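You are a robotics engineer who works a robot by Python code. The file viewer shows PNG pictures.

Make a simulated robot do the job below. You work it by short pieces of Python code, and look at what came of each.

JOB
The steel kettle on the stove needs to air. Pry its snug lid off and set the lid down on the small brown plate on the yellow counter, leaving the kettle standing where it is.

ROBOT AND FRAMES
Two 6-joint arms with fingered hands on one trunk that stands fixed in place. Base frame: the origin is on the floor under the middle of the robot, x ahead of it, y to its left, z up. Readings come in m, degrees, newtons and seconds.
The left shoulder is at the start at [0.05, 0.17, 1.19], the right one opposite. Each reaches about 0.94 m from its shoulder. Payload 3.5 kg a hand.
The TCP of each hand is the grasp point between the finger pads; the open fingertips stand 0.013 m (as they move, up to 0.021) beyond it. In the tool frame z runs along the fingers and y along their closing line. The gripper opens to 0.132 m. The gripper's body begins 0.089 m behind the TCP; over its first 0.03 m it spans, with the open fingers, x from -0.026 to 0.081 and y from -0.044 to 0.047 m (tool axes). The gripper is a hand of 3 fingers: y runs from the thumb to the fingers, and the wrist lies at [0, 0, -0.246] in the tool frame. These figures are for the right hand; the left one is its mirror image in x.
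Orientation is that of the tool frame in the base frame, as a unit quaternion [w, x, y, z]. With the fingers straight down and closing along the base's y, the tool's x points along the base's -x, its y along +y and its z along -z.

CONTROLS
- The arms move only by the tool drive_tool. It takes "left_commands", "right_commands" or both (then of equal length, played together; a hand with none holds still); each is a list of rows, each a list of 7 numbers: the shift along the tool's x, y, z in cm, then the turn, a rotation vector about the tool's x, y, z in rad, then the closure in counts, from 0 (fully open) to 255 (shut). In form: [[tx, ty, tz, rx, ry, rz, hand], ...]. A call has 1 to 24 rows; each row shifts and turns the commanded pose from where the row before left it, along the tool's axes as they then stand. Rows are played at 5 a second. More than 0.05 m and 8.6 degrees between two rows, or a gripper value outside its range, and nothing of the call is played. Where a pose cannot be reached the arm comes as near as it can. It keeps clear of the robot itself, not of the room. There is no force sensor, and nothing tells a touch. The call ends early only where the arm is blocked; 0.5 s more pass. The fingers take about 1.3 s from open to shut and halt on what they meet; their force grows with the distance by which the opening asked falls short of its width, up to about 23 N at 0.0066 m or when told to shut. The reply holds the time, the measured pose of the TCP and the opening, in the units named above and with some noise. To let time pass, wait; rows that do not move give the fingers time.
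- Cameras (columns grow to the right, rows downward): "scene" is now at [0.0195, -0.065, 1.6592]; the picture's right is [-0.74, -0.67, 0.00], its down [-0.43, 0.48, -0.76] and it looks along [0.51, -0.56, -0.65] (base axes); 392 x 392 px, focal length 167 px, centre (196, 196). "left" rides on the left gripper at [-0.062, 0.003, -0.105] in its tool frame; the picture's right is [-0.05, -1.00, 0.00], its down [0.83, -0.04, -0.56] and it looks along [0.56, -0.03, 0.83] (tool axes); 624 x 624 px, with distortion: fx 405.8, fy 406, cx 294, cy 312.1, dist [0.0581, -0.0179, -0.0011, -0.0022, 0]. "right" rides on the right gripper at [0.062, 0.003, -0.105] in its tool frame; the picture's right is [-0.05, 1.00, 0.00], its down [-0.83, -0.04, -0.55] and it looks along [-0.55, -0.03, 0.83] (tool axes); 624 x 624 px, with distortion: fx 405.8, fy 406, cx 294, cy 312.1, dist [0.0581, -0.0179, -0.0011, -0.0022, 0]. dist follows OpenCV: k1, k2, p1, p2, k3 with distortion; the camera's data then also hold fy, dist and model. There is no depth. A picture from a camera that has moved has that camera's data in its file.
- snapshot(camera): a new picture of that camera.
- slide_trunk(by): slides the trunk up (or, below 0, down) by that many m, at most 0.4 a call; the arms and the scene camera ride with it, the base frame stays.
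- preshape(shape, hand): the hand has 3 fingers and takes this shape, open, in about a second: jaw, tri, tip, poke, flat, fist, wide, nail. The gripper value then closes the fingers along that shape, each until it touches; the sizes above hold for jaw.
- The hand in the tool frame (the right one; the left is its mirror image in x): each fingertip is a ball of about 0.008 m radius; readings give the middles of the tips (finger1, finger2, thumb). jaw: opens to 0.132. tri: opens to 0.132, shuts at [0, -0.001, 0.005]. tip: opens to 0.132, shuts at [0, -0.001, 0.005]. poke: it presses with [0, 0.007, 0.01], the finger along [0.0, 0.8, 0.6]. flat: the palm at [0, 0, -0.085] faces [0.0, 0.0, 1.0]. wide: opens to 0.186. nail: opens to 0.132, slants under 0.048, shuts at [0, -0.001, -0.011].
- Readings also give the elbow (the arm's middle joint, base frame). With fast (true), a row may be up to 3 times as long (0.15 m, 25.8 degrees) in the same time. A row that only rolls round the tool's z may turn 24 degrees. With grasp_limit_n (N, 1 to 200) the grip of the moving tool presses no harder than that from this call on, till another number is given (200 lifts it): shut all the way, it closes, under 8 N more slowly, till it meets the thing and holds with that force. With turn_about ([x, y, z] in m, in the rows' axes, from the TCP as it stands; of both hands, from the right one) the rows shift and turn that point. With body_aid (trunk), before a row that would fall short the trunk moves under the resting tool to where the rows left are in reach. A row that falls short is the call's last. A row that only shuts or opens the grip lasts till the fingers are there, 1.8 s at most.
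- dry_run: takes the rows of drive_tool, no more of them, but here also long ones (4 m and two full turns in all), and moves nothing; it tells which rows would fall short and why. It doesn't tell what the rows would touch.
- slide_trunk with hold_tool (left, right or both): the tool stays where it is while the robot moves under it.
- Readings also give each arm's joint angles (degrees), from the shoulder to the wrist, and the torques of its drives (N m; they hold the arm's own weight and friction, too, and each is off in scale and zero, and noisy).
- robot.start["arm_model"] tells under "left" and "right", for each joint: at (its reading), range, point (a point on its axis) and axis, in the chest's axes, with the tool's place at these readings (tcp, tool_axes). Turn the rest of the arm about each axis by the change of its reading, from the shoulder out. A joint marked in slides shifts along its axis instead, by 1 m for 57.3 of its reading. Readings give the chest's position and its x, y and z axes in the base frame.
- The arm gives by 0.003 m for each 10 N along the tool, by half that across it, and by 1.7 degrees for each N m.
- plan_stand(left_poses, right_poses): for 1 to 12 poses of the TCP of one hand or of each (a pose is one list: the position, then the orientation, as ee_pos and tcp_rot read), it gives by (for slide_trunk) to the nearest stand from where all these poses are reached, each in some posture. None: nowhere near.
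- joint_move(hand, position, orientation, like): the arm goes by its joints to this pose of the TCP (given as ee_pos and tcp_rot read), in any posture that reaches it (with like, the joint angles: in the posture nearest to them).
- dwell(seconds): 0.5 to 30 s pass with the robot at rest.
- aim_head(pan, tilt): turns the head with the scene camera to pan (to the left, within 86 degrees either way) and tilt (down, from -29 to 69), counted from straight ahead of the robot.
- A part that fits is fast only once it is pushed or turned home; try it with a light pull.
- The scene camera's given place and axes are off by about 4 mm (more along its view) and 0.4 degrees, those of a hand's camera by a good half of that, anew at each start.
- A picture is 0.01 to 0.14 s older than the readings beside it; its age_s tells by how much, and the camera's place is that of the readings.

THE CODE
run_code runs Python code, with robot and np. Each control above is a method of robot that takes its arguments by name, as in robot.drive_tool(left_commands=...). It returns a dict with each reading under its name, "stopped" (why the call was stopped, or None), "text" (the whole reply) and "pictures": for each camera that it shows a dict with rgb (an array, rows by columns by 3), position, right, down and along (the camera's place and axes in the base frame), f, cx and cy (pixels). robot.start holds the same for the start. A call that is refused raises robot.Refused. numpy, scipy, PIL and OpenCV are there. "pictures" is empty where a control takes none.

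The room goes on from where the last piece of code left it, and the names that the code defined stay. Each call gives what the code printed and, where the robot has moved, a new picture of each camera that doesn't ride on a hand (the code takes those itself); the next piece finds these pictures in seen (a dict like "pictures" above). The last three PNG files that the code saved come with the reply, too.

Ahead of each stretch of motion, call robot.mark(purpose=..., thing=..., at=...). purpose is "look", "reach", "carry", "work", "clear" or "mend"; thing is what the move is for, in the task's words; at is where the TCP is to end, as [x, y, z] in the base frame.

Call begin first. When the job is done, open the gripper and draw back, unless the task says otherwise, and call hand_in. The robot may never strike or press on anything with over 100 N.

Request:
begin()

```text
The code runs in /workdir/runs/start0.
time_s: 0.0
left_ee_pos: [0.6259, -0.1196, 1.1924]
left_tcp_rot: [0.0, 0.0, 1.0, 0.0]
left_gripper_width: 0.1318
left_shape: jaw
left_fingertips: [[-0.0115, 0.0731, 0.0047], [0.012, 0.0737, 0.0059], [-0.001, -0.0747, 0.0033]]
left_joint angles: [-26.6, 111.2, 0.0, 15.5, 0.0, -111.2, 116.6]
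left_joint torques: [0.48, 14.52, -0.1, 9.03, 0.1, -0.06, -0.01]
left_elbow: [0.5408, -0.0767, 1.4029]
right_ee_pos: [0.4528, -0.5236, 1.1922]
right_tcp_rot: [0.0, 0.002, 1.0, -0.002]
right_gripper_width: 0.132
right_shape: jaw
right_fingertips: [[0.0126, 0.0738, 0.0049], [-0.0119, 0.0746, 0.006], [0.0011, -0.0753, 0.004]]
right_joint angles: [41.2, 115.1, 0.0, 9.7, -0.1, -115.0, -131.2]
right_joint torques: [0.42, 9.9, -0.6, 7.99, 0.05, -0.14, 0.04]
right_elbow: [0.3848, -0.4611, 1.3987]
trunk travel left (down, up): [-0.675, 0.035]
chest position: [0.0011, -0.0006, 1.1904]
chest axes: [[1.0, -0.0002, -0.0009], [0.0002, 1.0, 0.0008], [0.0009, -0.0008, 1.0]]
head pan, tilt: [-47.7, 40.1]
at 0 s; pictures: scene
```

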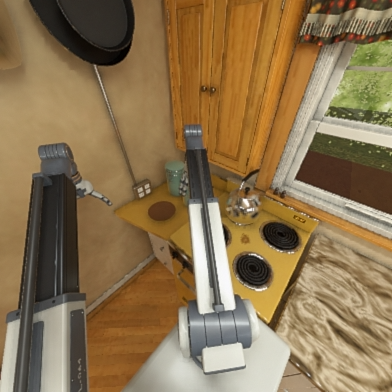

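```python
from PIL import Image
import json
s=robot.start
for k,v in s.items():
    if k not in('pictures',): print(k, v)
print(s['pictures'].keys())
p=s['pictures']['scene']
print({k:v for k,v in p.items() if k!='rgb'})
Image.fromarray(p['rgb']).resize((1176,1176),Image.LANCZOS).save('scene0.png')
L=robot.snapshot(camera='left'); R=robot.snapshot(camera='right')
print(L.keys())
for n,r in (('left',L),('right',R)):
    q=r['pictures'][n]
    print({k:v for k,v in q.items() if k!='rgb'})
    Image.fromarray(q['rgb']).save(n+'0.png')
```

```text
stopped None
text time_s: 0.0
left_ee_pos: [0.6259, -0.1196, 1.1924]
left_tcp_rot: [0.0, 0.0, 1.0, 0.0]
left_gripper_width: 0.1318
left_shape: jaw
left_fingertips: [[-0.0115, 0.0731, 0.0047], [0.012, 0.0737, 0.0059], [-0.001, -0.0747, 0.0033]]
left_joint angles: [-26.6, 111.2, 0.0, 15.5, 0.0, -111.2, 116.6]
left_joint torques: [0.48, 14.52, -0.1, 9.03, 0.1, -0.06, -0.01]
left_elbow: [0.5408, -0.0767, 1.4029]
right_ee_pos: [0.4528, -0.5236, 1.1922]
right_tcp_rot: [0.0, 0.002, 1.0, -0.002]
right_gripper_width: 0.132
right_shape: jaw
right_fingertips: [[0.0126, 0.0738, 0.0049], [-0.0119, 0.0746, 0.006], [0.0011, -0.0753, 0.004]]
right_joint angles: [41.2, 115.1, 0.0, 9.7, -0.1, -115.0, -131.2]
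right_joint torques: [0.42, 9.9, -0.6, 7.99, 0.05, -0.14, 0.04]
right_elbow: [0.3848, -0.4611, 1.3987]
trunk travel left (down, up): [-0.675, 0.035]
chest position: [0.0011, -0.0006, 1.1904]
chest axes: [[1.0, -0.0002, -0.0009], [0.0002, 1.0, 0.0008], [0.0009, -0.0008, 1.0]]
head pan, tilt: [-47.7, 40.1]
time_s 0.0
left_ee_pos [0.6259, -0.1196, 1.1924]
left_tcp_rot [0.0, 0.0, 1.0, 0.0]
left_gripper_width 0.1318
left_shape jaw
left_fingertips [[-0.0115, 0.0731, 0.0047], [0.012, 0.0737, 0.0059], [-0.001, -0.0747, 0.0033]]
left_joint angles [-26.6, 111.2, 0.0, 15.5, 0.0, -111.2, 116.6]
left_joint torques [0.48, 14.52, -0.1, 9.03, 0.1, -0.06, -0.01]
left_elbow [0.5408, -0.0767, 1.4029]
right_ee_pos [0.4528, -0.5236, 1.1922]
right_tcp_rot [0.0, 0.002, 1.0, -0.002]
right_gripper_width 0.132
right_shape jaw
right_fingertips [[0.0126, 0.0738, 0.0049], [-0.0119, 0.0746, 0.006], [0.0011, -0.0753, 0.004]]
right_joint angles [41.2, 115.1, 0.0, 9.7, -0.1, -115.0, -131.2]
right_joint torques [0.42, 9.9, -0.6, 7.99, 0.05, -0.14, 0.04]
right_elbow [0.3848, -0.4611, 1.3987]
trunk travel left (down, up) [-0.675, 0.035]
chest position [0.0011, -0.0006, 1.1904]
chest axes [[1.0, -0.0002, -0.0009], [0.0002, 1.0, 0.0008], [0.0009, -0.0008, 1.0]]
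head pan, tilt [-47.7, 40.1]
arm_model {'left': {'at': [-26.64, 111.25, 0.0, 15.48, 0.0, -111.25, 116.63], 'range': [[-107.0, 107.0], [38.0, 138.0], [0.0, 0.0], [0.0, 16.0], [-164.0, 164.0], [-115.0, 115.0], [-172.0, 172.0]], 'point': [[0.0491, 0.1709, -0.1293], [0.0489, 0.171, 0.0007], [0.2988, 0.0457, 0.1097], [0.5404, -0.0755, 0.2152], [0.5404, -0.0755, 0.2152], [0.6237, -0.1173, 0.2515], [0.6237, -0.1173, 0.1865]], 'axis': [[-0.0009, 0.0008, 1.0], [-0.4484, -0.8938, 0.0003], [0.0, 0.0, 0.0], [0.8327, -0.4177, 0.3634], [-0.8327, 0.4177, -0.3634], [-0.4484, -0.8938, 0.0003], [-0.0009, 0.0008, 1.0]], 'slides': [False, False, False, True, False, False, False], 'tcp': [0.6239, -0.1175, 0.0051], 'tool_axes': [[-1.0, 0.0002, -0.0009], [0.0002, 1.0, -0.0008], [0.0009, -0.0008, -1.0]]}, 'right': {'at': [41.16, 115.13, 0.0, 9.68, -0.14, -114.98, -131.17], 'range': [[-107.0, 107.0], [38.0, 138.0], [0.0, 0.0], [0.0, 16.0], [-164.0, 164.0], [-115.0, 115.0], [-172.0, 172.0]], 'point': [[0.0491, -0.1691, -0.1291], [0.0489, -0.169, 0.0009], [0.2533, -0.3477, 0.1287], [0.382, -0.4603, 0.2092], [0.382, -0.4603, 0.2092], [0.4501, -0.5198, 0.2517], [0.4502, -0.5201, 0.1867]], 'axis': [[0.0009, -0.0008, -1.0], [-0.6582, -0.7528, 0.0], [0.0, 0.0, 0.0], [0.6812, -0.5956, 0.4258], [0.6812, -0.5956, 0.4258], [-0.659, -0.7521, 0.0023], [0.0014, -0.0043, -1.0]], 'slides': [False, False, False, True, False, False, False], 'tcp': [0.4505, -0.5209, 0.0054], 'tool_axes': [[-1.0, 0.0009, -0.0014], [0.0009, 1.0, -0.0043], [0.0014, -0.0043, -1.0]]}}
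dict_keys(['scene', 'right', 'left'])
{'position': array([ 0.0195, -0.065 ,  1.6592]), 'right': array([-7.394e-01, -6.733e-01,  1.000e-04]), 'down': array([-0.4347,  0.4773, -0.7637]), 'along': array([ 0.5141, -0.5647, -0.6456]), 'f': 166.9, 'cx': 196.0, 'cy': 196.0, 'age_s': 0.04}
dict_keys(['stopped', 'text', 'taken', 'pictures'])
{'position': array([ 0.6893, -0.1174,  1.2964]), 'right': array([ 0.0519, -0.9987, -0.001 ]), 'down': array([-0.8296, -0.0437,  0.5566]), 'along': array([-0.5559, -0.0281, -0.8308]), 'f': 405.8, 'cx': 294.0, 'cy': 312.1, 'fy': 406.0, 'dist': array([ 0.0581, -0.0179, -0.0011, -0.0022,  0.    ]), 'model': 'radial', 'age_s': 0.038}
{'position': array([ 0.3885, -0.5189,  1.2958]), 'right': array([ 0.0543,  0.9985, -0.0021]), 'down': array([ 0.8313, -0.0441,  0.5542]), 'along': array([ 0.5533, -0.0318, -0.8325]), 'f': 405.8, 'cx': 294.0, 'cy': 312.1, 'fy': 406.0, 'dist': array([ 0.0581, -0.0179, -0.0011, -0.0022,  0.    ]), 'model': 'radial', 'age_s': 0.023}
at 0 s; pictures: scene0.png, left0.png, right0.png
```

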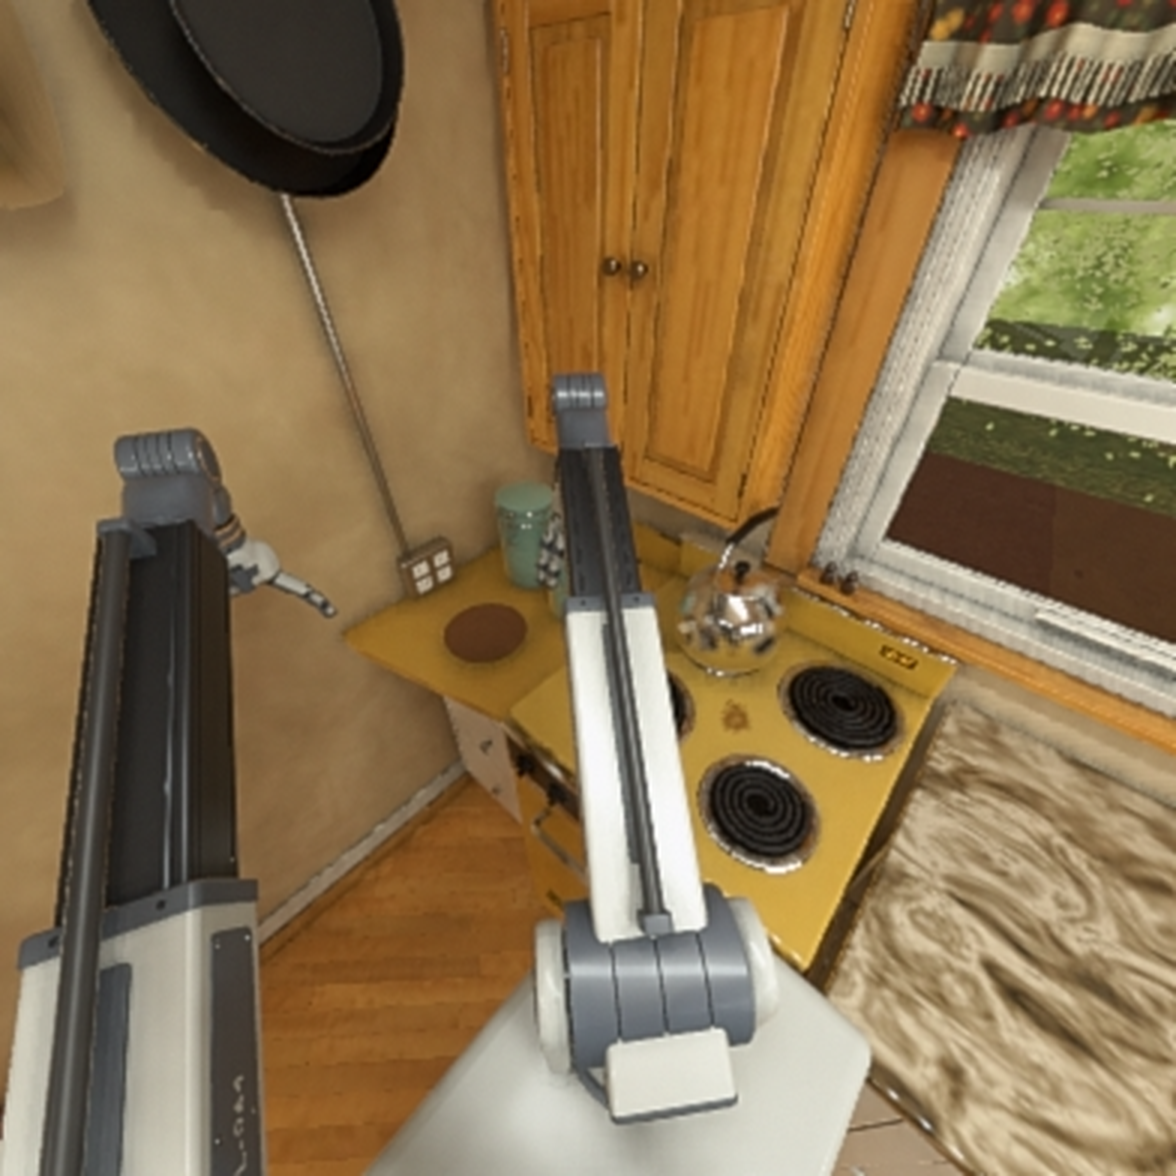

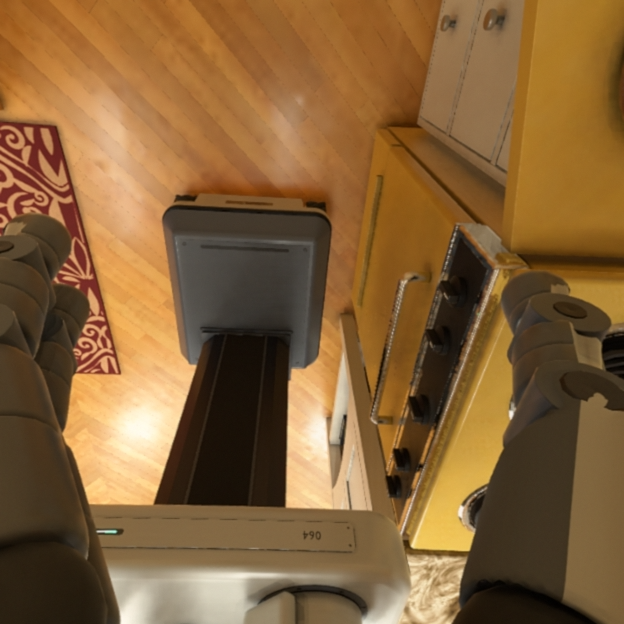

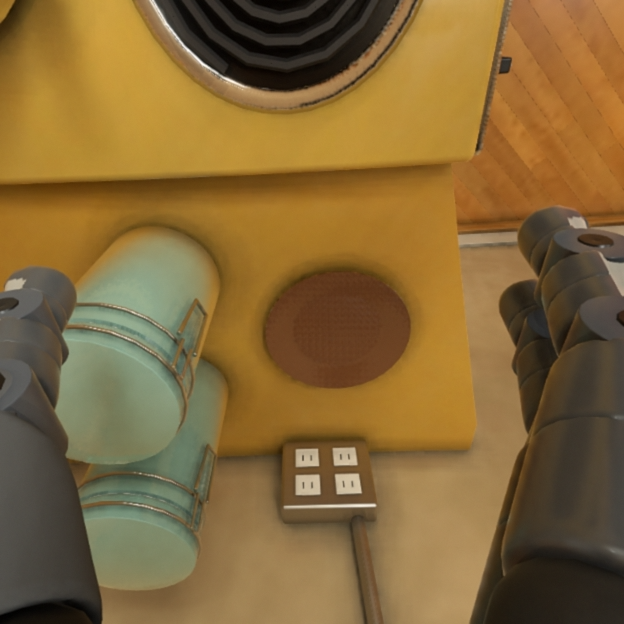

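```python
import cv2
from scipy.spatial.transform import Rotation as Rot
def ray(p,u,v):
    if 'dist' in p:
        K=np.array([[p['f'],0,p['cx']],[0,p['fy'],p['cy']],[0,0,1]])
        x,y=cv2.undistortPoints(np.array([[[u,v]]],float),K,np.array(p['dist']))[0,0]
    else:
        x,y=(u-p['cx'])/p['f'],(v-p['cy'])/p['f']
    d=np.array(p['along'])+x*np.array(p['right'])+y*np.array(p['down'])
    return np.array(p['position']),d/np.linalg.norm(d)
def proj(p,X):
    X=np.atleast_2d(X)-np.array(p['position'])
    c=np.stack([X@p['right'],X@p['down'],X@p['along']],1)
    if 'dist' in p:
        K=np.array([[p['f'],0,p['cx']],[0,p['fy'],p['cy']],[0,0,1]])
        return cv2.projectPoints(c,np.zeros(3),np.zeros(3),K,np.array(p['dist']))[0][:,0]
    return np.stack([p['cx']+p['f']*c[:,0]/c[:,2],p['cy']+p['f']*c[:,1]/c[:,2]],1)
def tri(rays):
    A=np.zeros((3,3));b=np.zeros(3)
    for o,d in rays:
        M=np.eye(3)-np.outer(d,d);A+=M;b+=M@o
    X=np.linalg.solve(A,b)
    return X,[float(np.linalg.norm(np.cross(X-o,d))) for o,d in rays]
def onz(p,u,v,z):
    o,d=ray(p,u,v);return o+d*(z-o[2])/d[2]
def crop(p,u0,v0,u1,v1,k,name,grid=None):
    im=Image.fromarray(p['rgb'][v0:v1,u0:u1]).resize(((u1-u0)*k,(v1-v0)*k),Image.BICUBIC)
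    if grid:
        from PIL import ImageDraw
        d=ImageDraw.Draw(im)
        for u in range((u0//grid+1)*grid,u1,grid):
            x=(u-u0+.5)*k; d.line([(x,0),(x,8)],fill=(255,0,255)); d.text((x+2,8),str(u),fill=(255,0,255))
        for v in range((v0//grid+1)*grid,v1,grid):
            y=(v-v0+.5)*k; d.line([(0,y),(8,y)],fill=(255,0,255)); d.text((10,y-4),str(v),fill=(255,0,255))
    im.save(name)
S0=s['pictures']['scene'];R0=R['pictures']['right'];L0=L['pictures']['left']
print(tri([ray(S0,161.4,210.4),ray(R0,337,328)]))
crop(S0,205,155,285,235,12,'k.png',10)
crop(S0,105,145,205,245,10,'pl.png',10)
for z in (0.85,0.9,0.95,1.0,1.05,1.1): print(z,onz(S0,246.5,190,z),onz(S0,243,212,z))
```

```text
(array([ 0.69458033, -0.48086153,  0.88703479]), [0.006503708158813229, 0.006503708158813427])
0.85 [ 0.42010037 -1.09343995  0.85      ] [ 0.31694239 -0.86267627  0.85      ]
0.9 [ 0.39534751 -1.02989324  0.9       ] [ 0.2985636  -0.81338832  0.9       ]
0.95 [ 0.37059464 -0.96634653  0.95      ] [ 0.2801848  -0.76410036  0.95      ]
1.0 [ 0.34584178 -0.90279982  1.        ] [ 0.26180601 -0.71481241  1.        ]
1.05 [ 0.32108891 -0.83925311  1.05      ] [ 0.24342722 -0.66552445  1.05      ]
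1.1 [ 0.29633605 -0.7757064   1.1       ] [ 0.22504842 -0.6162365   1.1       ]
at 0 s; pictures: k.png, pl.png
```

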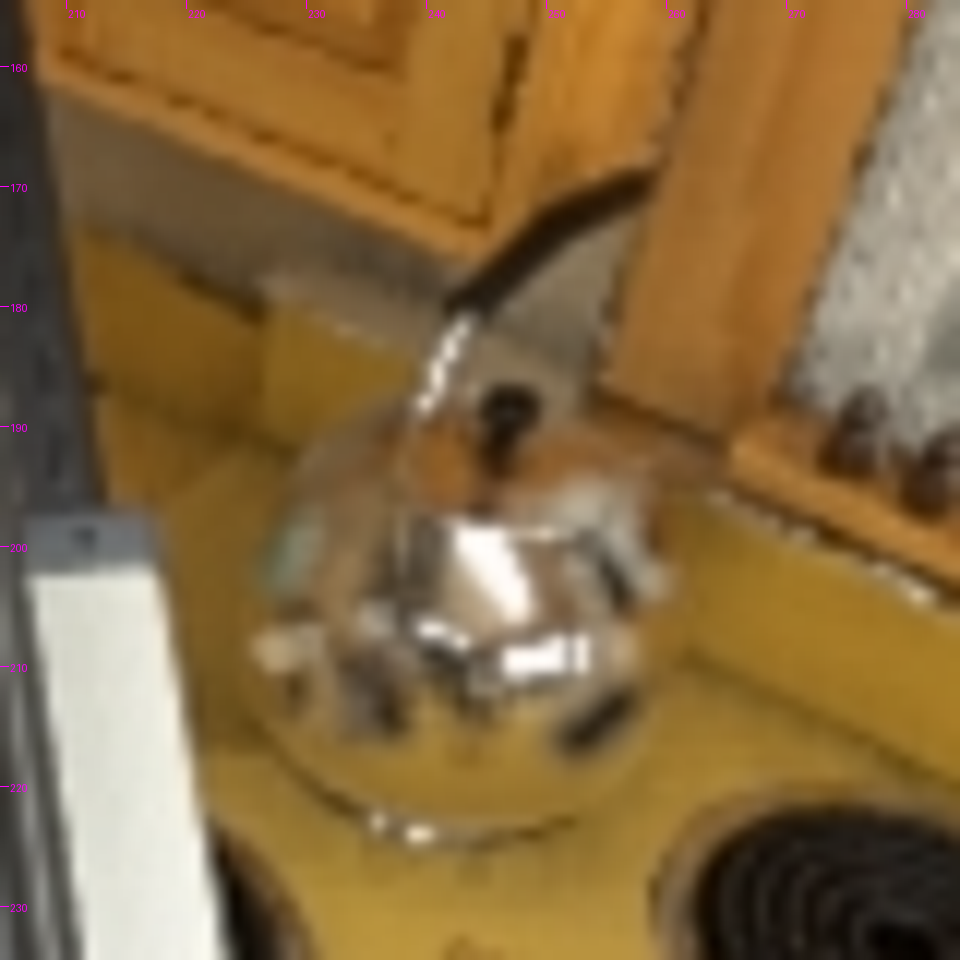

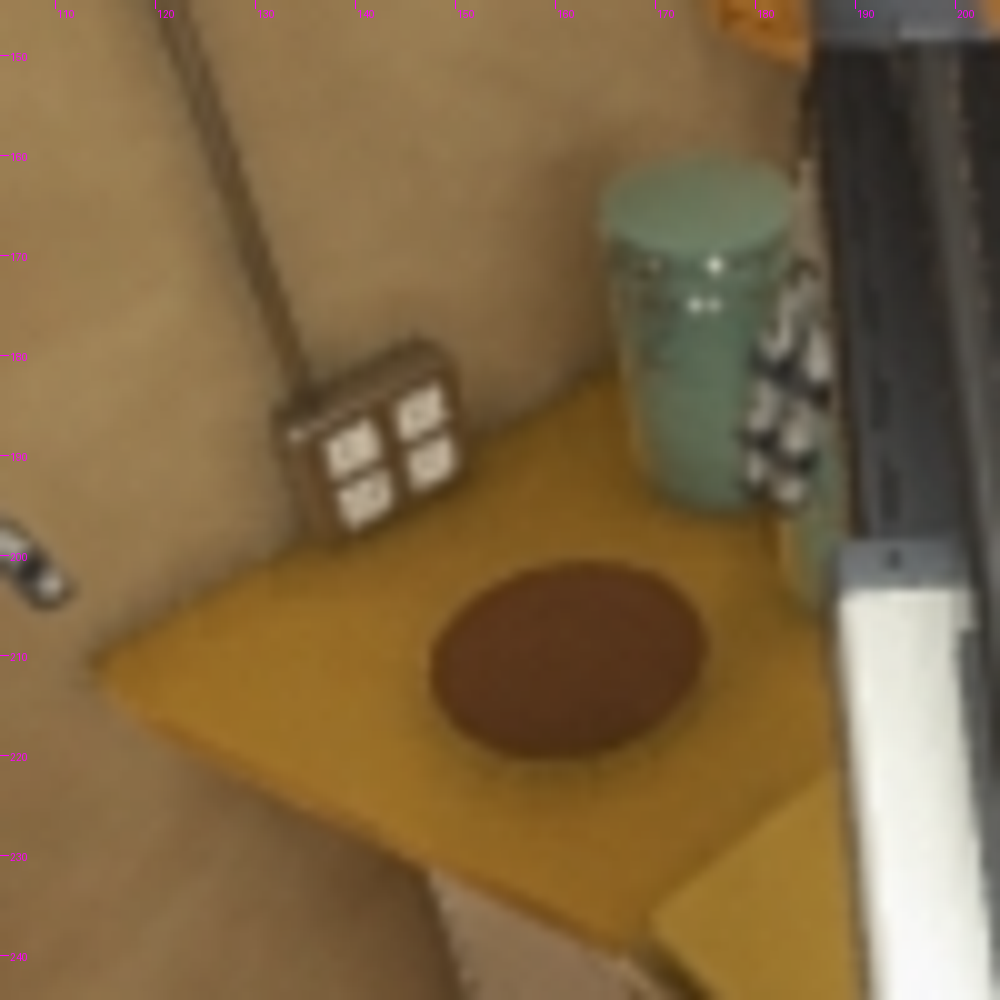

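```python
print('stove corner',tri([ray(S0,169.5,236),ray(R0,474,157)]))
print('counter corner',tri([ray(S0,113.5,210.5),ray(R0,474,448)]))
print('outlet',tri([ray(S0,139.5,189.3),ray(R0,348,484)]),tri([ray(S0,147.5,190.5),ray(R0,307,458)]))
for z in (0.89,0.91,0.93):
    print(z,'burners',onz(S0,280.5,237,z),onz(S0,253,271,z),'near burner',onz(R0,275,110,z),'kettle front',onz(S0,241,225,z))
def q2R(q): return Rot.from_quat([q[1],q[2],q[3],q[0]])
def R2q(R_): q=R_.as_quat(); return [q[3],q[0],q[1],q[2]]
def orient(head,pitch,roll=0):
    # tool z along heading, pitch below the horizontal; tool x (camera) beneath at roll 0
    h=np.radians(head);a=np.radians(pitch)
    z=np.array([np.cos(h)*np.cos(a),np.sin(h)*np.cos(a),-np.sin(a)])
    y=np.array([-np.sin(h),np.cos(h),0]); x=np.cross(y,z)
    return Rot.from_matrix(np.stack([x,y,z],1))*Rot.from_rotvec([0,0,np.radians(roll)])
cmd={'p':np.array(s['right_ee_pos']),'R':q2R(s['right_tcp_rot']),'g':0}
def rows_from(poses,start=None):
    st=start or cmd
    p,R_=st['p'],st['R'];rows=[]
    for (p2,R2,g) in poses:
        t=R_.inv().apply(p2-p)*100; r=(R_.inv()*R2).as_rotvec()
        rows.append([*map(float,t),*map(float,r),int(round(g))]); p,R_=p2,R2
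    return rows
def line(p1,R1,g1,n,start=None,ease=True):
    st=start or cmd
    p0,R0_,g0=st['p'],st['R'],st['g'];rv=(R0_.inv()*R1).as_rotvec();out=[]
    for i in range(1,n+1):
        u=i/n
        if ease: u=0.5*u+0.5*(0.5-0.5*np.cos(np.pi*u))
        out.append((p0+(np.array(p1)-p0)*u,R0_*Rot.from_rotvec(rv*u),g0+(g1-g0)*u))
    return out
def lim(rows):
    a=np.array(rows);return np.linalg.norm(a[:,:3],axis=1).max(),np.degrees(np.linalg.norm(a[:,3:6],axis=1).max())
def play(poses,**kw):
    global last
    rows=rows_from(poses)
    last=robot.drive_tool(right_commands=rows,**kw)
    cmd.update(p=poses[-1][0],R=poses[-1][1],g=poses[-1][2])
    m=np.array(last['right_ee_pos']);Rm=q2R(last['right_tcp_rot'])
    print('stopped',last['stopped'],'t',last['time_s'],'pos',m,'err mm',np.round((m-cmd['p'])*1000,1),'rot err',np.round(np.degrees((Rm*cmd['R'].inv()).as_rotvec()),2),'w',last['right_gripper_width'])
    print(' q',last['right_joint angles'],'tau',last['right_joint torques'],'chest',last.get('chest position'))
    return last
print(orient(0,90).as_matrix())
P=line([0.22,-0.63,1.17],orient(-62,68),0,11)
rows=rows_from(P);print(lim(rows))
d=robot.dry_run(right_commands=rows);print(d['text'])
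```

```text
stove corner (array([ 0.48377259, -0.36883537,  0.92694087]), [0.0015840873382473573, 0.0015840873382472805])
counter corner (array([ 0.93007354, -0.27109274,  0.88572656]), [0.002553276984679316, 0.0025532769846790732])
outlet (array([ 0.913838  , -0.47230833,  0.95235377]), [0.0027253397124710177, 0.0027253397124706686]) (array([ 0.91461861, -0.52888448,  0.90789732]), [0.003186362547671244, 0.0031863625476711154])
0.89 burners [ 0.04993131 -0.79281809  0.89      ] [ 0.07102935 -0.51633795  0.89      ] near burner [ 0.44108022 -0.53938212  0.89      ] kettle front [ 0.25592097 -0.7205717   0.89      ]
0.91 burners [ 0.04914007 -0.77389406  0.91      ] [ 0.06968953 -0.50460269  0.91      ] near burner [ 0.43848879 -0.53837265  0.91      ] kettle front [ 0.24977378 -0.70352615  0.91      ]
0.93 burners [ 0.04834882 -0.75497003  0.93      ] [ 0.06834971 -0.49286744  0.93      ] near burner [ 0.43589735 -0.53736318  0.93      ] kettle front [ 0.24362659 -0.68648061  0.93      ]
[[-1.000000e+00  0.000000e+00  6.123234e-17]
 [ 0.000000e+00  1.000000e+00  0.000000e+00]
 [-6.123234e-17  0.000000e+00 -1.000000e+00]]
(np.float64(2.996034390591406), np.float64(7.598866428789846))
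every row is in reach
right fingertips at the last pose, as now bent (base frame): [[0.28, -0.586, 1.162], [0.29, -0.606, 1.171], [0.154, -0.666, 1.168]]
at 0 s; pictures: scene
```

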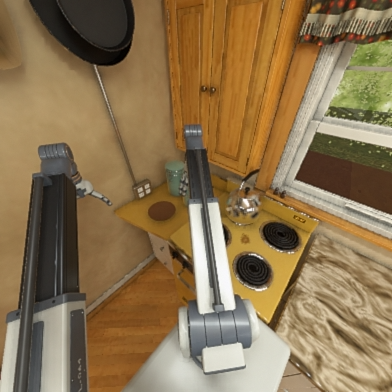

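```python
tgt=[0.21,-0.615,1.17]
P=line(tgt,orient(-60,68),0,11)
rows=rows_from(P);print(lim(rows))
d=robot.dry_run(right_commands=rows);print(d['text'])
if 'every row is in reach' in d['text']:
    robot.mark(purpose='reach',thing='kettle lid',at=tgt)
    play(P)
    R1=robot.snapshot(camera='right')['pictures']['right']
    Image.fromarray(R1['rgb']).resize((1248,1248),Image.BICUBIC).save('r1.png')
```

```text
(np.float64(3.0363623888165465), np.float64(7.381186861588437))
every row is in reach
right fingertips at the last pose, as now bent (base frame): [[0.268, -0.569, 1.162], [0.279, -0.588, 1.171], [0.145, -0.653, 1.168]]
stopped None t 3.3 pos [ 0.211  -0.6142  1.1714] err mm [1.  0.8 1.4] rot err [ 0.19 -0.18  0.18] w 0.132
 q [72.8, 118.8, 0.0, 0.9, 5.0, -97.4, -101.3] tau [0.48, 7.56, -0.45, 8.94, 0.28, 0.17, 0.0] chest [0.0007, -0.0006, 1.1904]
at 3 s; pictures: scene, r1.png
```

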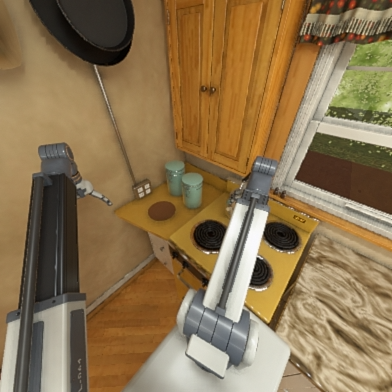

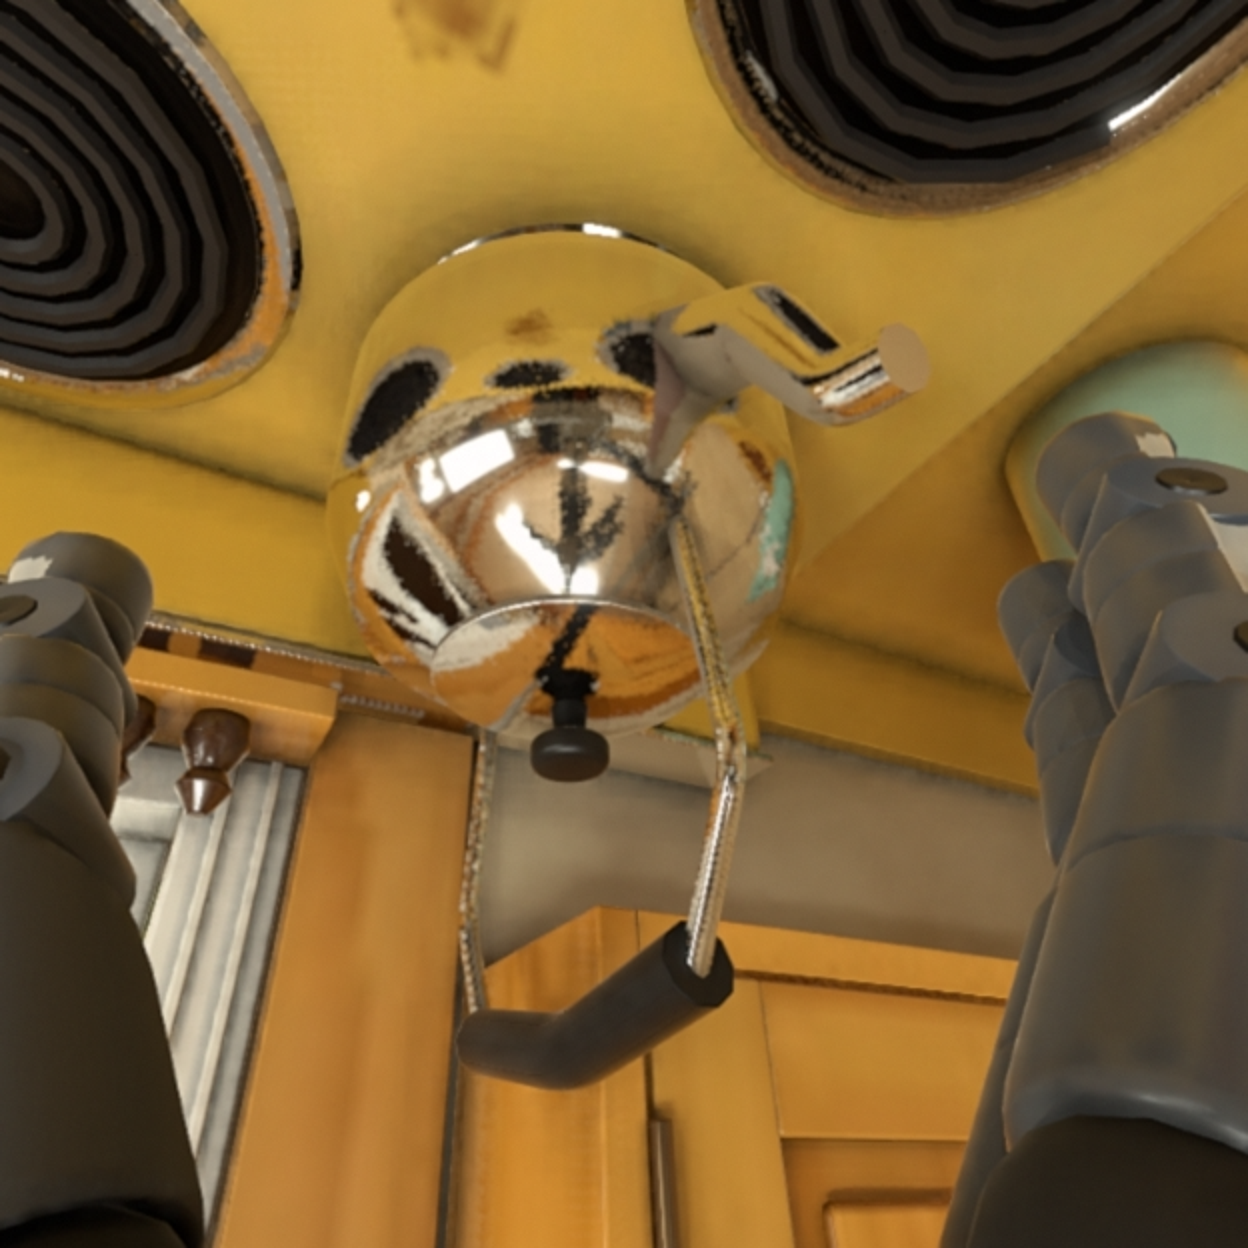

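```python
print('knob',tri([ray(S0,246.6,188.5),ray(R1,284.5,376.5)]))
print('grip near',tri([ray(S0,242.4,180),ray(R1,349,483)]))
print('grip far',tri([ray(S0,258.5,169.5),ray(R1,238,520)]))
print('grip mid',tri([ray(S0,251,173),ray(R1,280,524)]))
print('post near base',tri([ray(S0,239.5,190),ray(R1,338,260)]))
print('spout',tri([ray(S0,227.5,208.7),ray(R1,452,178)]))
print('stain',tri([ray(S0,244.5,238.5),ray(R1,228,5)]))
print('sill knob',tri([ray(S0,282.5,192.5),ray(R1,70,360)]),tri([ray(S0,276.3,188.5),ray(R1,102,395)]))
print('cab corner',tri([ray(S0,245,176.5),ray(R1,299,454)]))
crop(R1,190,270,390,420,6,'lid1.png',10)
print(R1['position'],R1['along'])
```

```text
knob (array([ 0.30100388, -0.7951498 ,  1.09793951]), [0.004524978177724572, 0.0045249781777245875])
grip near (array([ 0.30300324, -0.72128887,  1.19218096]), [0.004809311965033713, 0.004809311965033587])
grip far (array([ 0.28881293, -0.85658153,  1.19484386]), [0.00214170239958492, 0.0021417023995849165])
grip mid (array([ 0.29283704, -0.78445805,  1.2055092 ]), [0.005234336353545049, 0.00523433635354517])
post near base (array([ 0.25226727, -0.62804301,  1.16808763]), [0.03379649182803388, 0.03379649182803392])
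spout (array([ 0.30243899, -0.61029555,  1.07067563]), [0.0027975940872692947, 0.0027975940872691325])
stain (array([ 0.18921879, -0.65571385,  0.8849819 ]), [0.004473740180452095, 0.00447374018045216])
sill knob (array([ 0.14510871, -0.92777716,  1.06370955]), [0.008357774478919942, 0.008357774478919874]) (array([ 0.17611459, -0.8853597 ,  1.10528942]), [0.00464421185294782, 0.004644211852947913])
cab corner (array([ 0.3342984 , -0.82677318,  1.14652138]), [0.008736622979016763, 0.008736622979016673])
[ 0.1632 -0.5285  1.2428] [ 0.3904 -0.7264 -0.5657]
at 3 s; pictures: lid1.png
```

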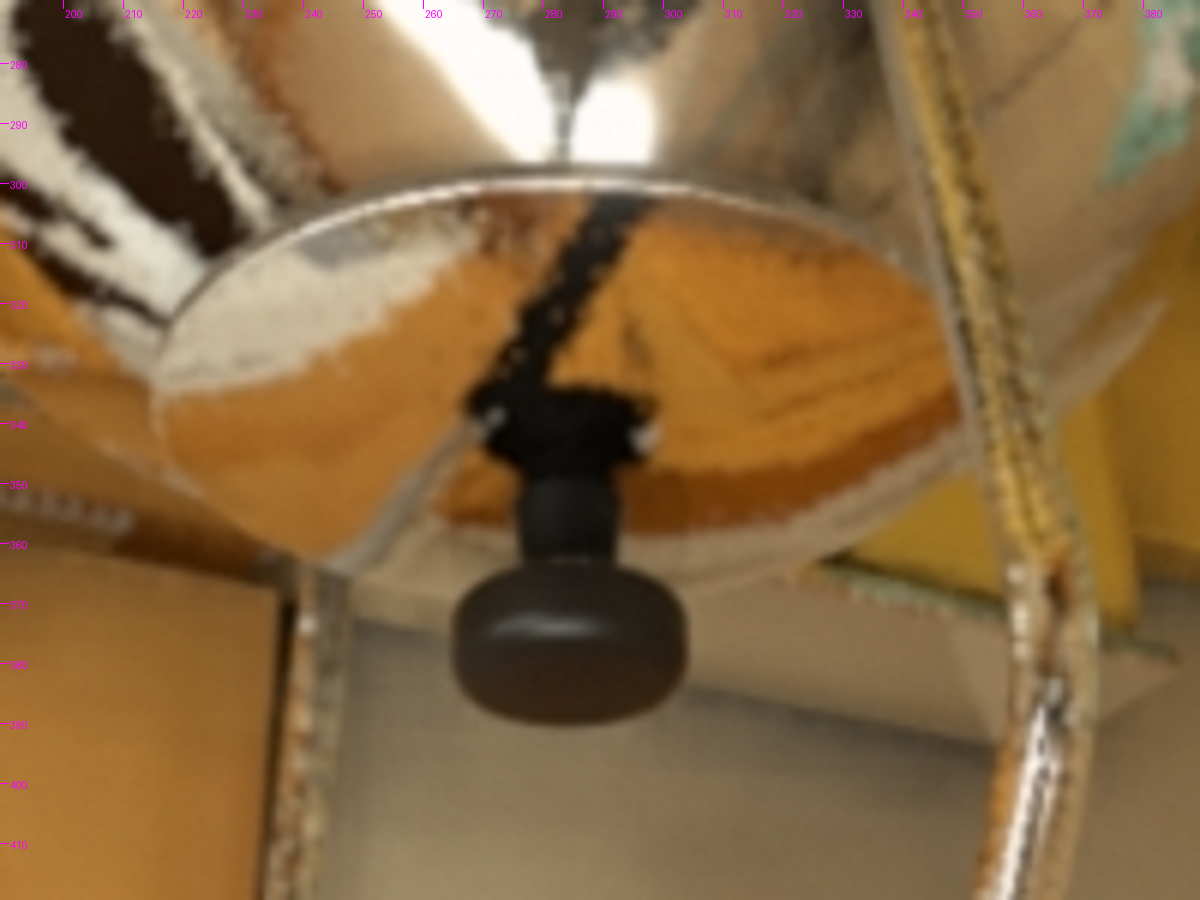

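```python
def onx(p,u,v,x):
    o,d=ray(p,u,v);return o+d*(x-o[0])/d[0]
def ony(p,u,v,y):
    o,d=ray(p,u,v);return o+d*(y-o[1])/d[1]
print('cab left-bottom on wall',onx(S0,176.5,147,0.93))
for y in (-0.85,-0.9,-0.95,-1.0):
    print(y,'cab right-bottom S',ony(S0,245,176.5,y),'R',ony(R1,299,454,y),'| sill S',ony(S0,265.5,191.5,y),'R',ony(R1,167,353,y))
print('backsplash foot',onz(S0,262,209,0.925),onz(S0,284,219,0.925),onz(R1,0,203,0.925),onz(R1,160,248,0.925))
S1=seen['scene']
crop(S1,150,130,330,310,6,'s1.png',10)
K=np.array([0.30,-0.795,1.098])
Rg=orient(-10,45)
pre=K-0.14*Rg.apply([0,0,1]);print(pre)
P=line(pre,Rg,0,10)
rows=rows_from(P);print(lim(rows))
d=robot.dry_run(right_commands=rows);print(d['text'])
```

```text
cab left-bottom on wall [ 0.93       -0.84801467  1.13224441]
-0.85 cab right-bottom S [ 0.35322078 -0.85        1.12539251] R [ 0.33729858 -0.85        1.14296242] | sill S [ 0.21889395 -0.85        1.08736771] R [ 0.21182923 -0.85        1.07163853]
-0.9 cab right-bottom S [ 0.37447688 -0.9         1.09139203] R [ 0.36437456 -0.9         1.12743558] | sill S [ 0.2315942  -0.9         1.05094527] R [ 0.21939209 -0.9         1.04501932]
-0.95 cab right-bottom S [ 0.39573298 -0.95        1.05739155] R [ 0.39145055 -0.95        1.11190874] | sill S [ 0.24429445 -0.95        1.01452283] R [ 0.22695496 -0.95        1.01840012]
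-1.0 cab right-bottom S [ 0.41698909 -1.          1.02339107] R [ 0.41852653 -1.          1.0963819 ] | sill S [ 0.2569947  -1.          0.97810039] R [ 0.23451782 -1.          0.99178092]
backsplash foot [ 0.21511541 -0.89160001  0.925     ] [ 0.08241617 -0.90006043  0.925     ] [ 0.0449162  -0.89451304  0.925     ] [ 0.19127703 -0.88940203  0.925     ]
[ 0.20250901 -0.77780971  1.19699495]
(np.float64(2.102271118689454), np.float64(6.964084077289191))
every row is in reach
right fingertips at the last pose, as now bent (base frame): [[0.21, -0.703, 1.186], [0.226, -0.706, 1.203], [0.192, -0.851, 1.196]]
at 3 s; pictures: scene, s1.png
```

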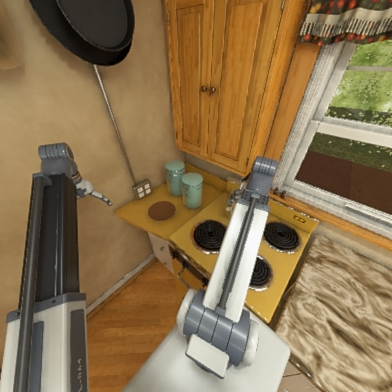

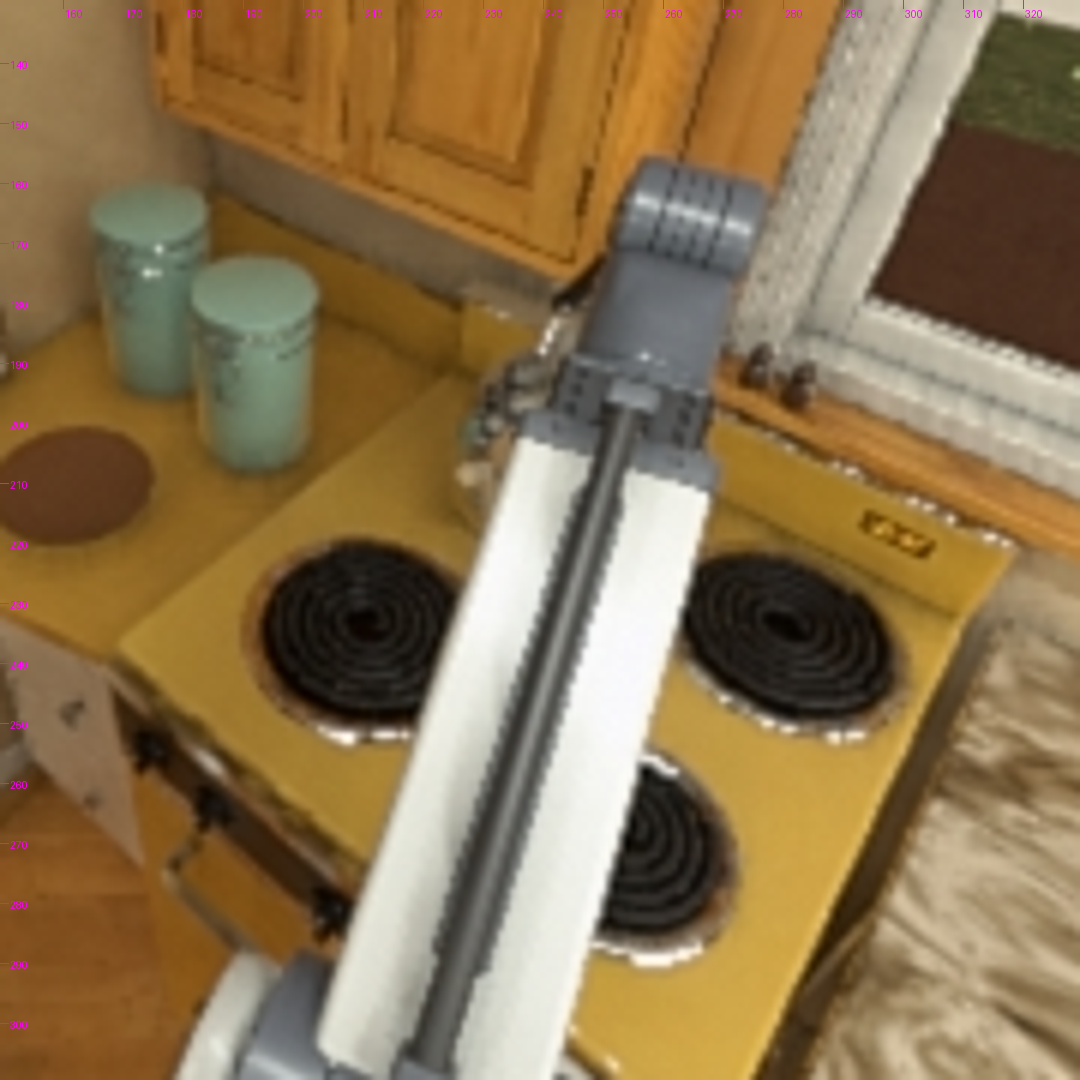

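```python
K=np.array([0.297,-0.787,1.10])
Rg=orient(-10,45)
pre=K-0.135*Rg.apply([0,0,1]);print(pre)
P=line(pre,Rg,120,10)
P=[(p+np.array([-0.012,0,0])*np.sin(np.pi*(i+1)/10),R_,min(120,g*1.5)) for i,(p,R_,g) in enumerate(P)]
rows=rows_from(P);print(lim(rows))
d=robot.dry_run(right_commands=rows);print(d['text'])
if 'every row is in reach' in d['text']:
    robot.mark(purpose='reach',thing='kettle lid',at=list(map(float,pre)))
    play(P)
    print(last['right_fingertips'])
    R2=robot.snapshot(camera='right')['pictures']['right']
    Image.fromarray(R2['rgb']).resize((1248,1248),Image.BICUBIC).save('r2.png')
```

```text
[ 0.20299083 -0.77042365  1.19545942]
(np.float64(2.009643197089552), np.float64(6.964084077289191))
every row is in reach
right fingertips at the last pose, as now bent (base frame): [[0.21, -0.696, 1.185], [0.227, -0.699, 1.202], [0.192, -0.844, 1.194]]
stopped None t 6.5 pos [ 0.2037 -0.7685  1.1983] err mm [0.7 1.9 2.8] rot err [-0.01 -0.1  -0.18] w 0.0694
 q [91.9, 107.9, 0.0, 10.1, 45.0, -96.9, -161.7] tau [0.26, 10.24, -0.46, 6.21, 0.91, 0.11, 0.03] chest [0.0016, -0.0006, 1.1893]
[[0.0118, 0.042, 0.0046], [-0.0132, 0.0419, 0.0047], [-0.0005, -0.0437, 0.0045]]
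at 6 s; pictures: scene, r2.png
```

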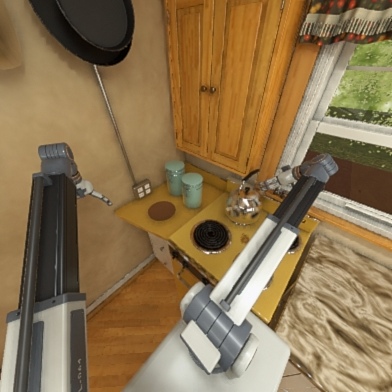

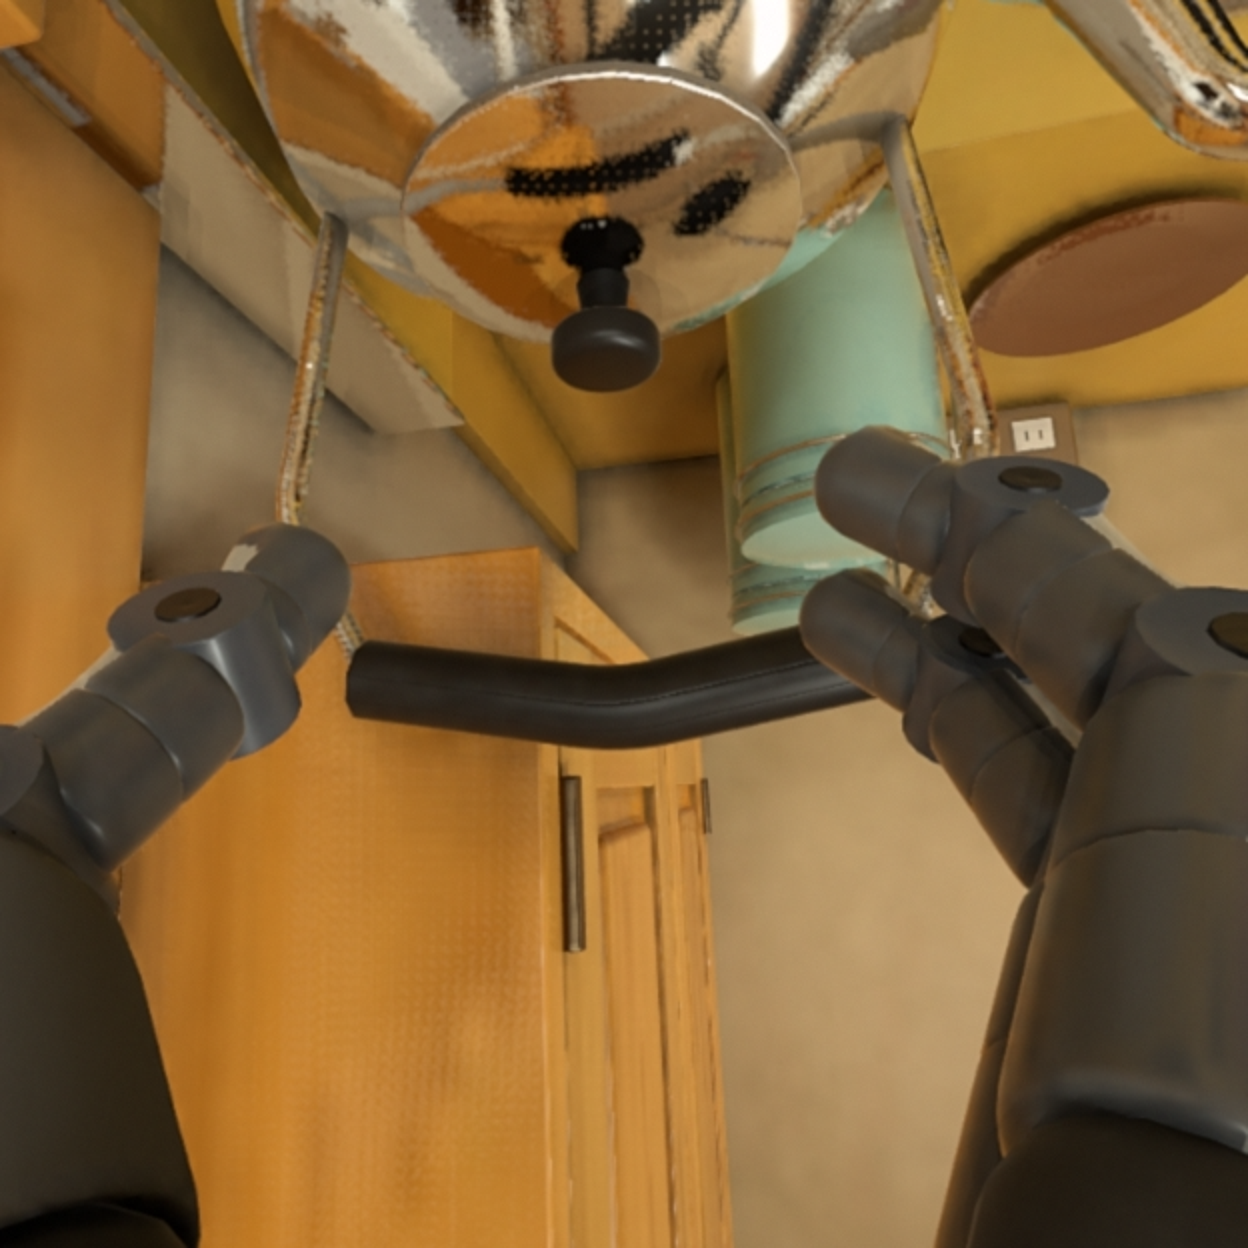

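```python
print('knob',tri([ray(R2,303,174),ray(R1,284,376.7)]))
print('grip far',tri([ray(R2,178,339),ray(R1,237,519)]))
print('grip mid',tri([ray(R2,309,352),ray(R1,280,524)]))
print('post near base',tri([ray(R2,447,60),ray(R1,338,260)]))
print('post near knee',tri([ray(R2,488,218),ray(R1,365,372)]))
print('post far knee',tri([ray(R2,145,250),ray(R1,234,458)]))
print('cab corner',tri([ray(R2,269,273.5),ray(R1,299,454)]))
print('hinge low',tri([ray(R2,285,388.5),ray(R1,330,560)]))
print('plate',tri([ray(R2,563,139),ray(R0,337,328)]))
print('outlet',tri([ray(R2,516.5,217),ray(R0,307,458)]))
crop(R2,190,20,410,210,6,'lid2.png',10)
```

```text
knob (array([ 0.28681107, -0.7770973 ,  1.1104677 ]), [0.00021083121497754542, 0.00021083121497755765])
grip far (array([ 0.28167852, -0.84588909,  1.19586732]), [0.00017027372550680193, 0.0001702737255075111])
grip mid (array([ 0.28381614, -0.7776989 ,  1.2069889 ]), [0.0006981534371912352, 0.0006981534371913092])
post near base (array([ 0.28993471, -0.69848718,  1.05696797]), [0.00022343250418987775, 0.00022343250418997563])
post near knee (array([ 0.2916929 , -0.68788313,  1.14547165]), [7.051175595560727e-06, 7.051175595450603e-06])
post far knee (array([ 0.28355545, -0.86739089,  1.14582668]), [0.001509429553244266, 0.0015094295532441632])
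cab corner (array([ 0.31261754, -0.80464527,  1.15632598]), [0.0007182835036718765, 0.0007182835036715875])
hinge low (array([ 0.33268104, -0.80194034,  1.22331486]), [0.0005690694016628226, 0.0005690694016631232])
plate (array([ 0.67714126, -0.48010326,  0.89570392]), [0.004173750920857158, 0.004173750920857178])
outlet (array([ 0.81595067, -0.51479607,  0.95915682]), [0.0189732355581169, 0.01897323555811729])
at 6 s; pictures: lid2.png
```

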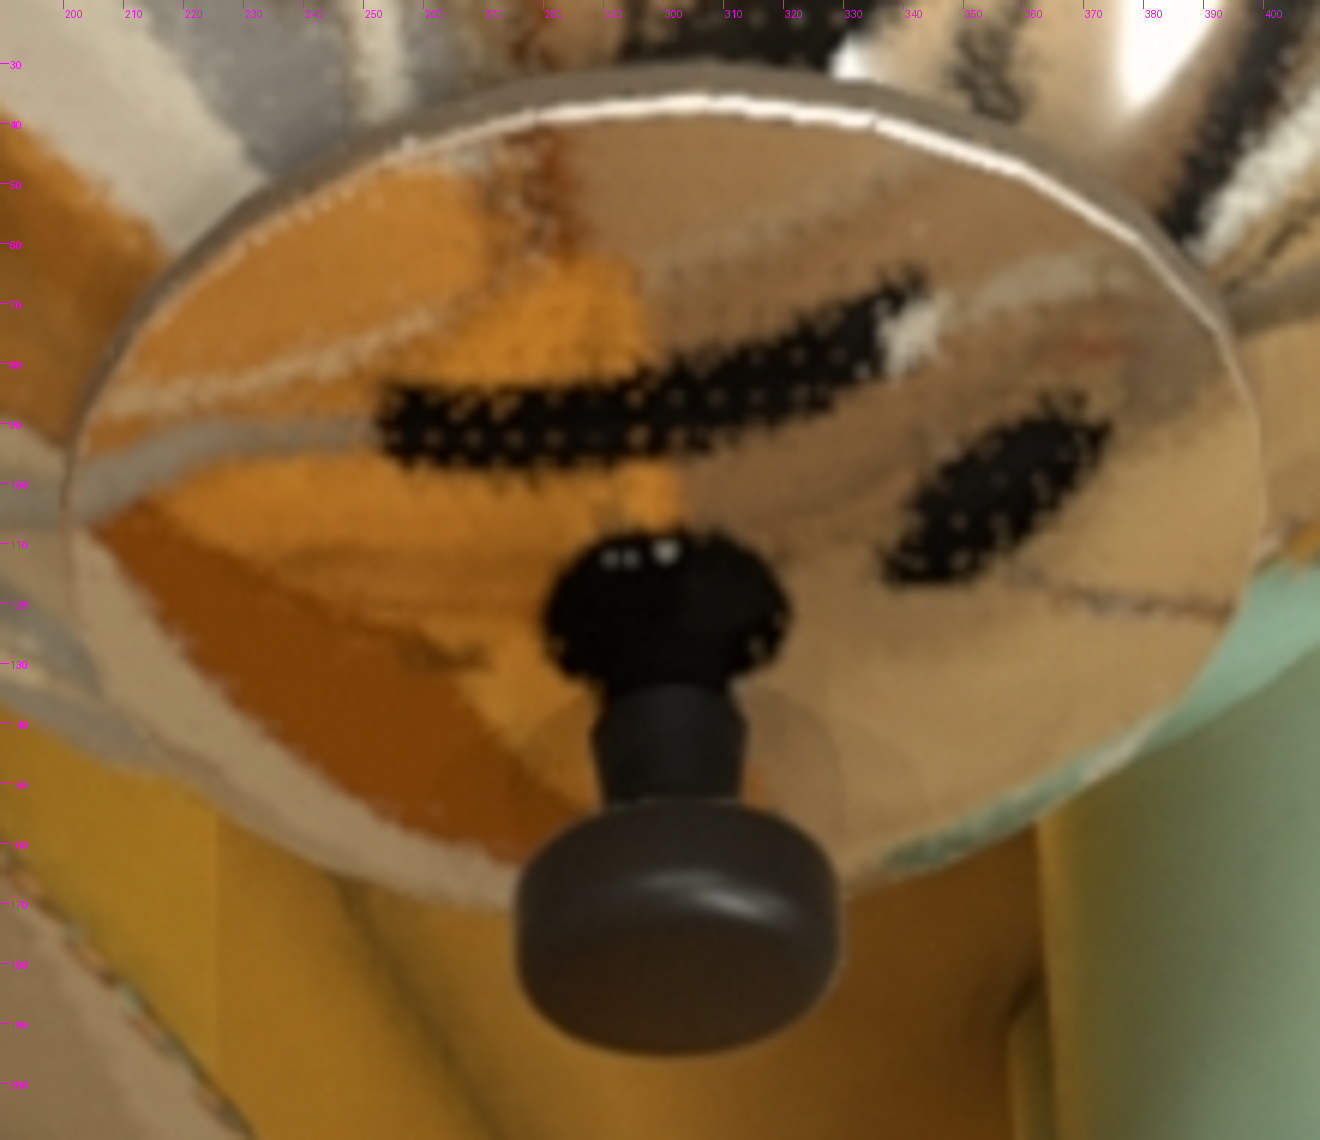

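```python
from scipy.optimize import least_squares
rim2=[(201,102),(204,88),(213,73),(231,59),(254,46),(279,38.5),(307,36.5),(335,40),(359,48.5),(379,59.5),(392,73.5),(399,90),(400.3,105),(395,124),(387,138),(375,147.5),(345,163),(255,168),(228,158),(209,139),(202,120)]
rim1=[(215.5,335),(218,324),(226,315),(240,307),(258,301.5),(280,299.7),(302,301),(322,306),(338,312.5),(219,347),(230,356)]
def f(x):
    r=[]
    for p,pts in((R2,rim2),(R1,rim1)):
        for u,v in pts:
            X=onz(p,u,v,x[2]);r.append(np.hypot(*(X[:2]-x[:2]))-x[3])
    return r
o=least_squares(f,[0.287,-0.777,1.085,0.05]);print('rim',o.x,np.std(o.fun))
c=o.x[:2]
def hz(p,u,v,off=0):
    o_,d=ray(p,u,v);dd=np.linalg.norm(d[:2]);t=((c-o_[:2])@d[:2]/dd+off)/dd;return o_+d*t
for nm,p,pts in(('R2',R2,[(275.3,175),(329.7,175),(288,142),(313.5,142)]),('R1',R1,[(264.8,377),(304,377),(275.7,354),(292.5,354)])):
    X=[hz(p,*q) for q in pts];print(nm,'head',np.linalg.norm(X[0]-X[1]),(X[0]+X[1])/2,'stem',np.linalg.norm(X[2]-X[3]),(X[2]+X[3])/2)
print('head top far edge',hz(R2,301,195.3,0.012),hz(R1,284,390.2,0.012))
print('head bottom near edge',hz(R2,303,152.5,-0.013),hz(R1,284,362.8,-0.013))
print('stem foot near',hz(R2,301,133.5,-0.007),hz(R1,284,349,-0.007))
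print('rim low near',hz(R2,307,30,-o.x[3]),'rim top',hz(R2,307,36.5,-o.x[3]))
print('grip width',np.linalg.norm(hz(R2,309,331)-hz(R2,309,374)))
# plate
pl0=[(264.5,328),(270,305),(300,277),(340,270),(378,277),(403,300),(410.5,326),(402,355),(375,378),(335,387.5),(297,380),(272,358)]
for z in (0.885,0.89,0.895,0.9):
    X=np.array([onz(R0,u,v,z)[:2] for u,v in pl0])
    oo=least_squares(lambda x:np.linalg.norm(X-x[:2],axis=1)-x[2],[0.69,-0.48,0.08]);print(z,oo.x,np.std(oo.fun),proj(R2,[*oo.x[:2],z]),proj(S0,[*oo.x[:2],z]))
crop(R2,470,80,624,250,7,'pl2.png',10)
crop(R0,250,255,430,400,6,'pl0.png',10)
```

```text
rim [ 0.28798237 -0.7776202   1.07822237  0.05393773] 0.0007640641582818485
R2 head 0.029265053995096314 [ 0.28694096 -0.77743     1.11070105] stem 0.01396940422763171 [ 0.28773183 -0.77766105  1.09076757]
R1 head 0.02927721014428334 [ 0.28725114 -0.77712334  1.11082859] stem 0.01304091313512523 [ 0.287442   -0.77771901  1.09105193]
head top far edge [ 0.29958481 -0.78092569  1.11560204] [ 0.29258481 -0.78873327  1.11578374]
head bottom near edge [ 0.27530197 -0.77461974  1.10516222] [ 0.28159184 -0.76627979  1.10532523]
stem foot near [ 0.28112586 -0.77618289  1.09036784] [ 0.28434479 -0.77161188  1.09046255]
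rim low near [ 0.23542231 -0.76390095  1.07590504] rim top [ 0.23540933 -0.76403832  1.07896328]
grip width 0.021398997490545198
0.885 [ 0.6978483  -0.48276324  0.09225189] 0.0010248082571000683 [[550.48160777 143.32199622]] [[162.08542813 210.92520403]]
0.89 [ 0.69408311 -0.48320307  0.09112905] 0.0010123349336201726 [[551.69985199 145.02040833]] [[162.40727785 210.62340162]]
0.895 [ 0.69031792 -0.48364291  0.09000622] 0.0009998616101403691 [[552.93709892 146.74433284]] [[162.7320718  210.31883836]]
0.9 [ 0.68655272 -0.48408274  0.08888339] 0.0009873882866606276 [[554.19380328 148.49435947]] [[163.05985058 210.01147622]]
at 6 s; pictures: pl2.png, pl0.png
```

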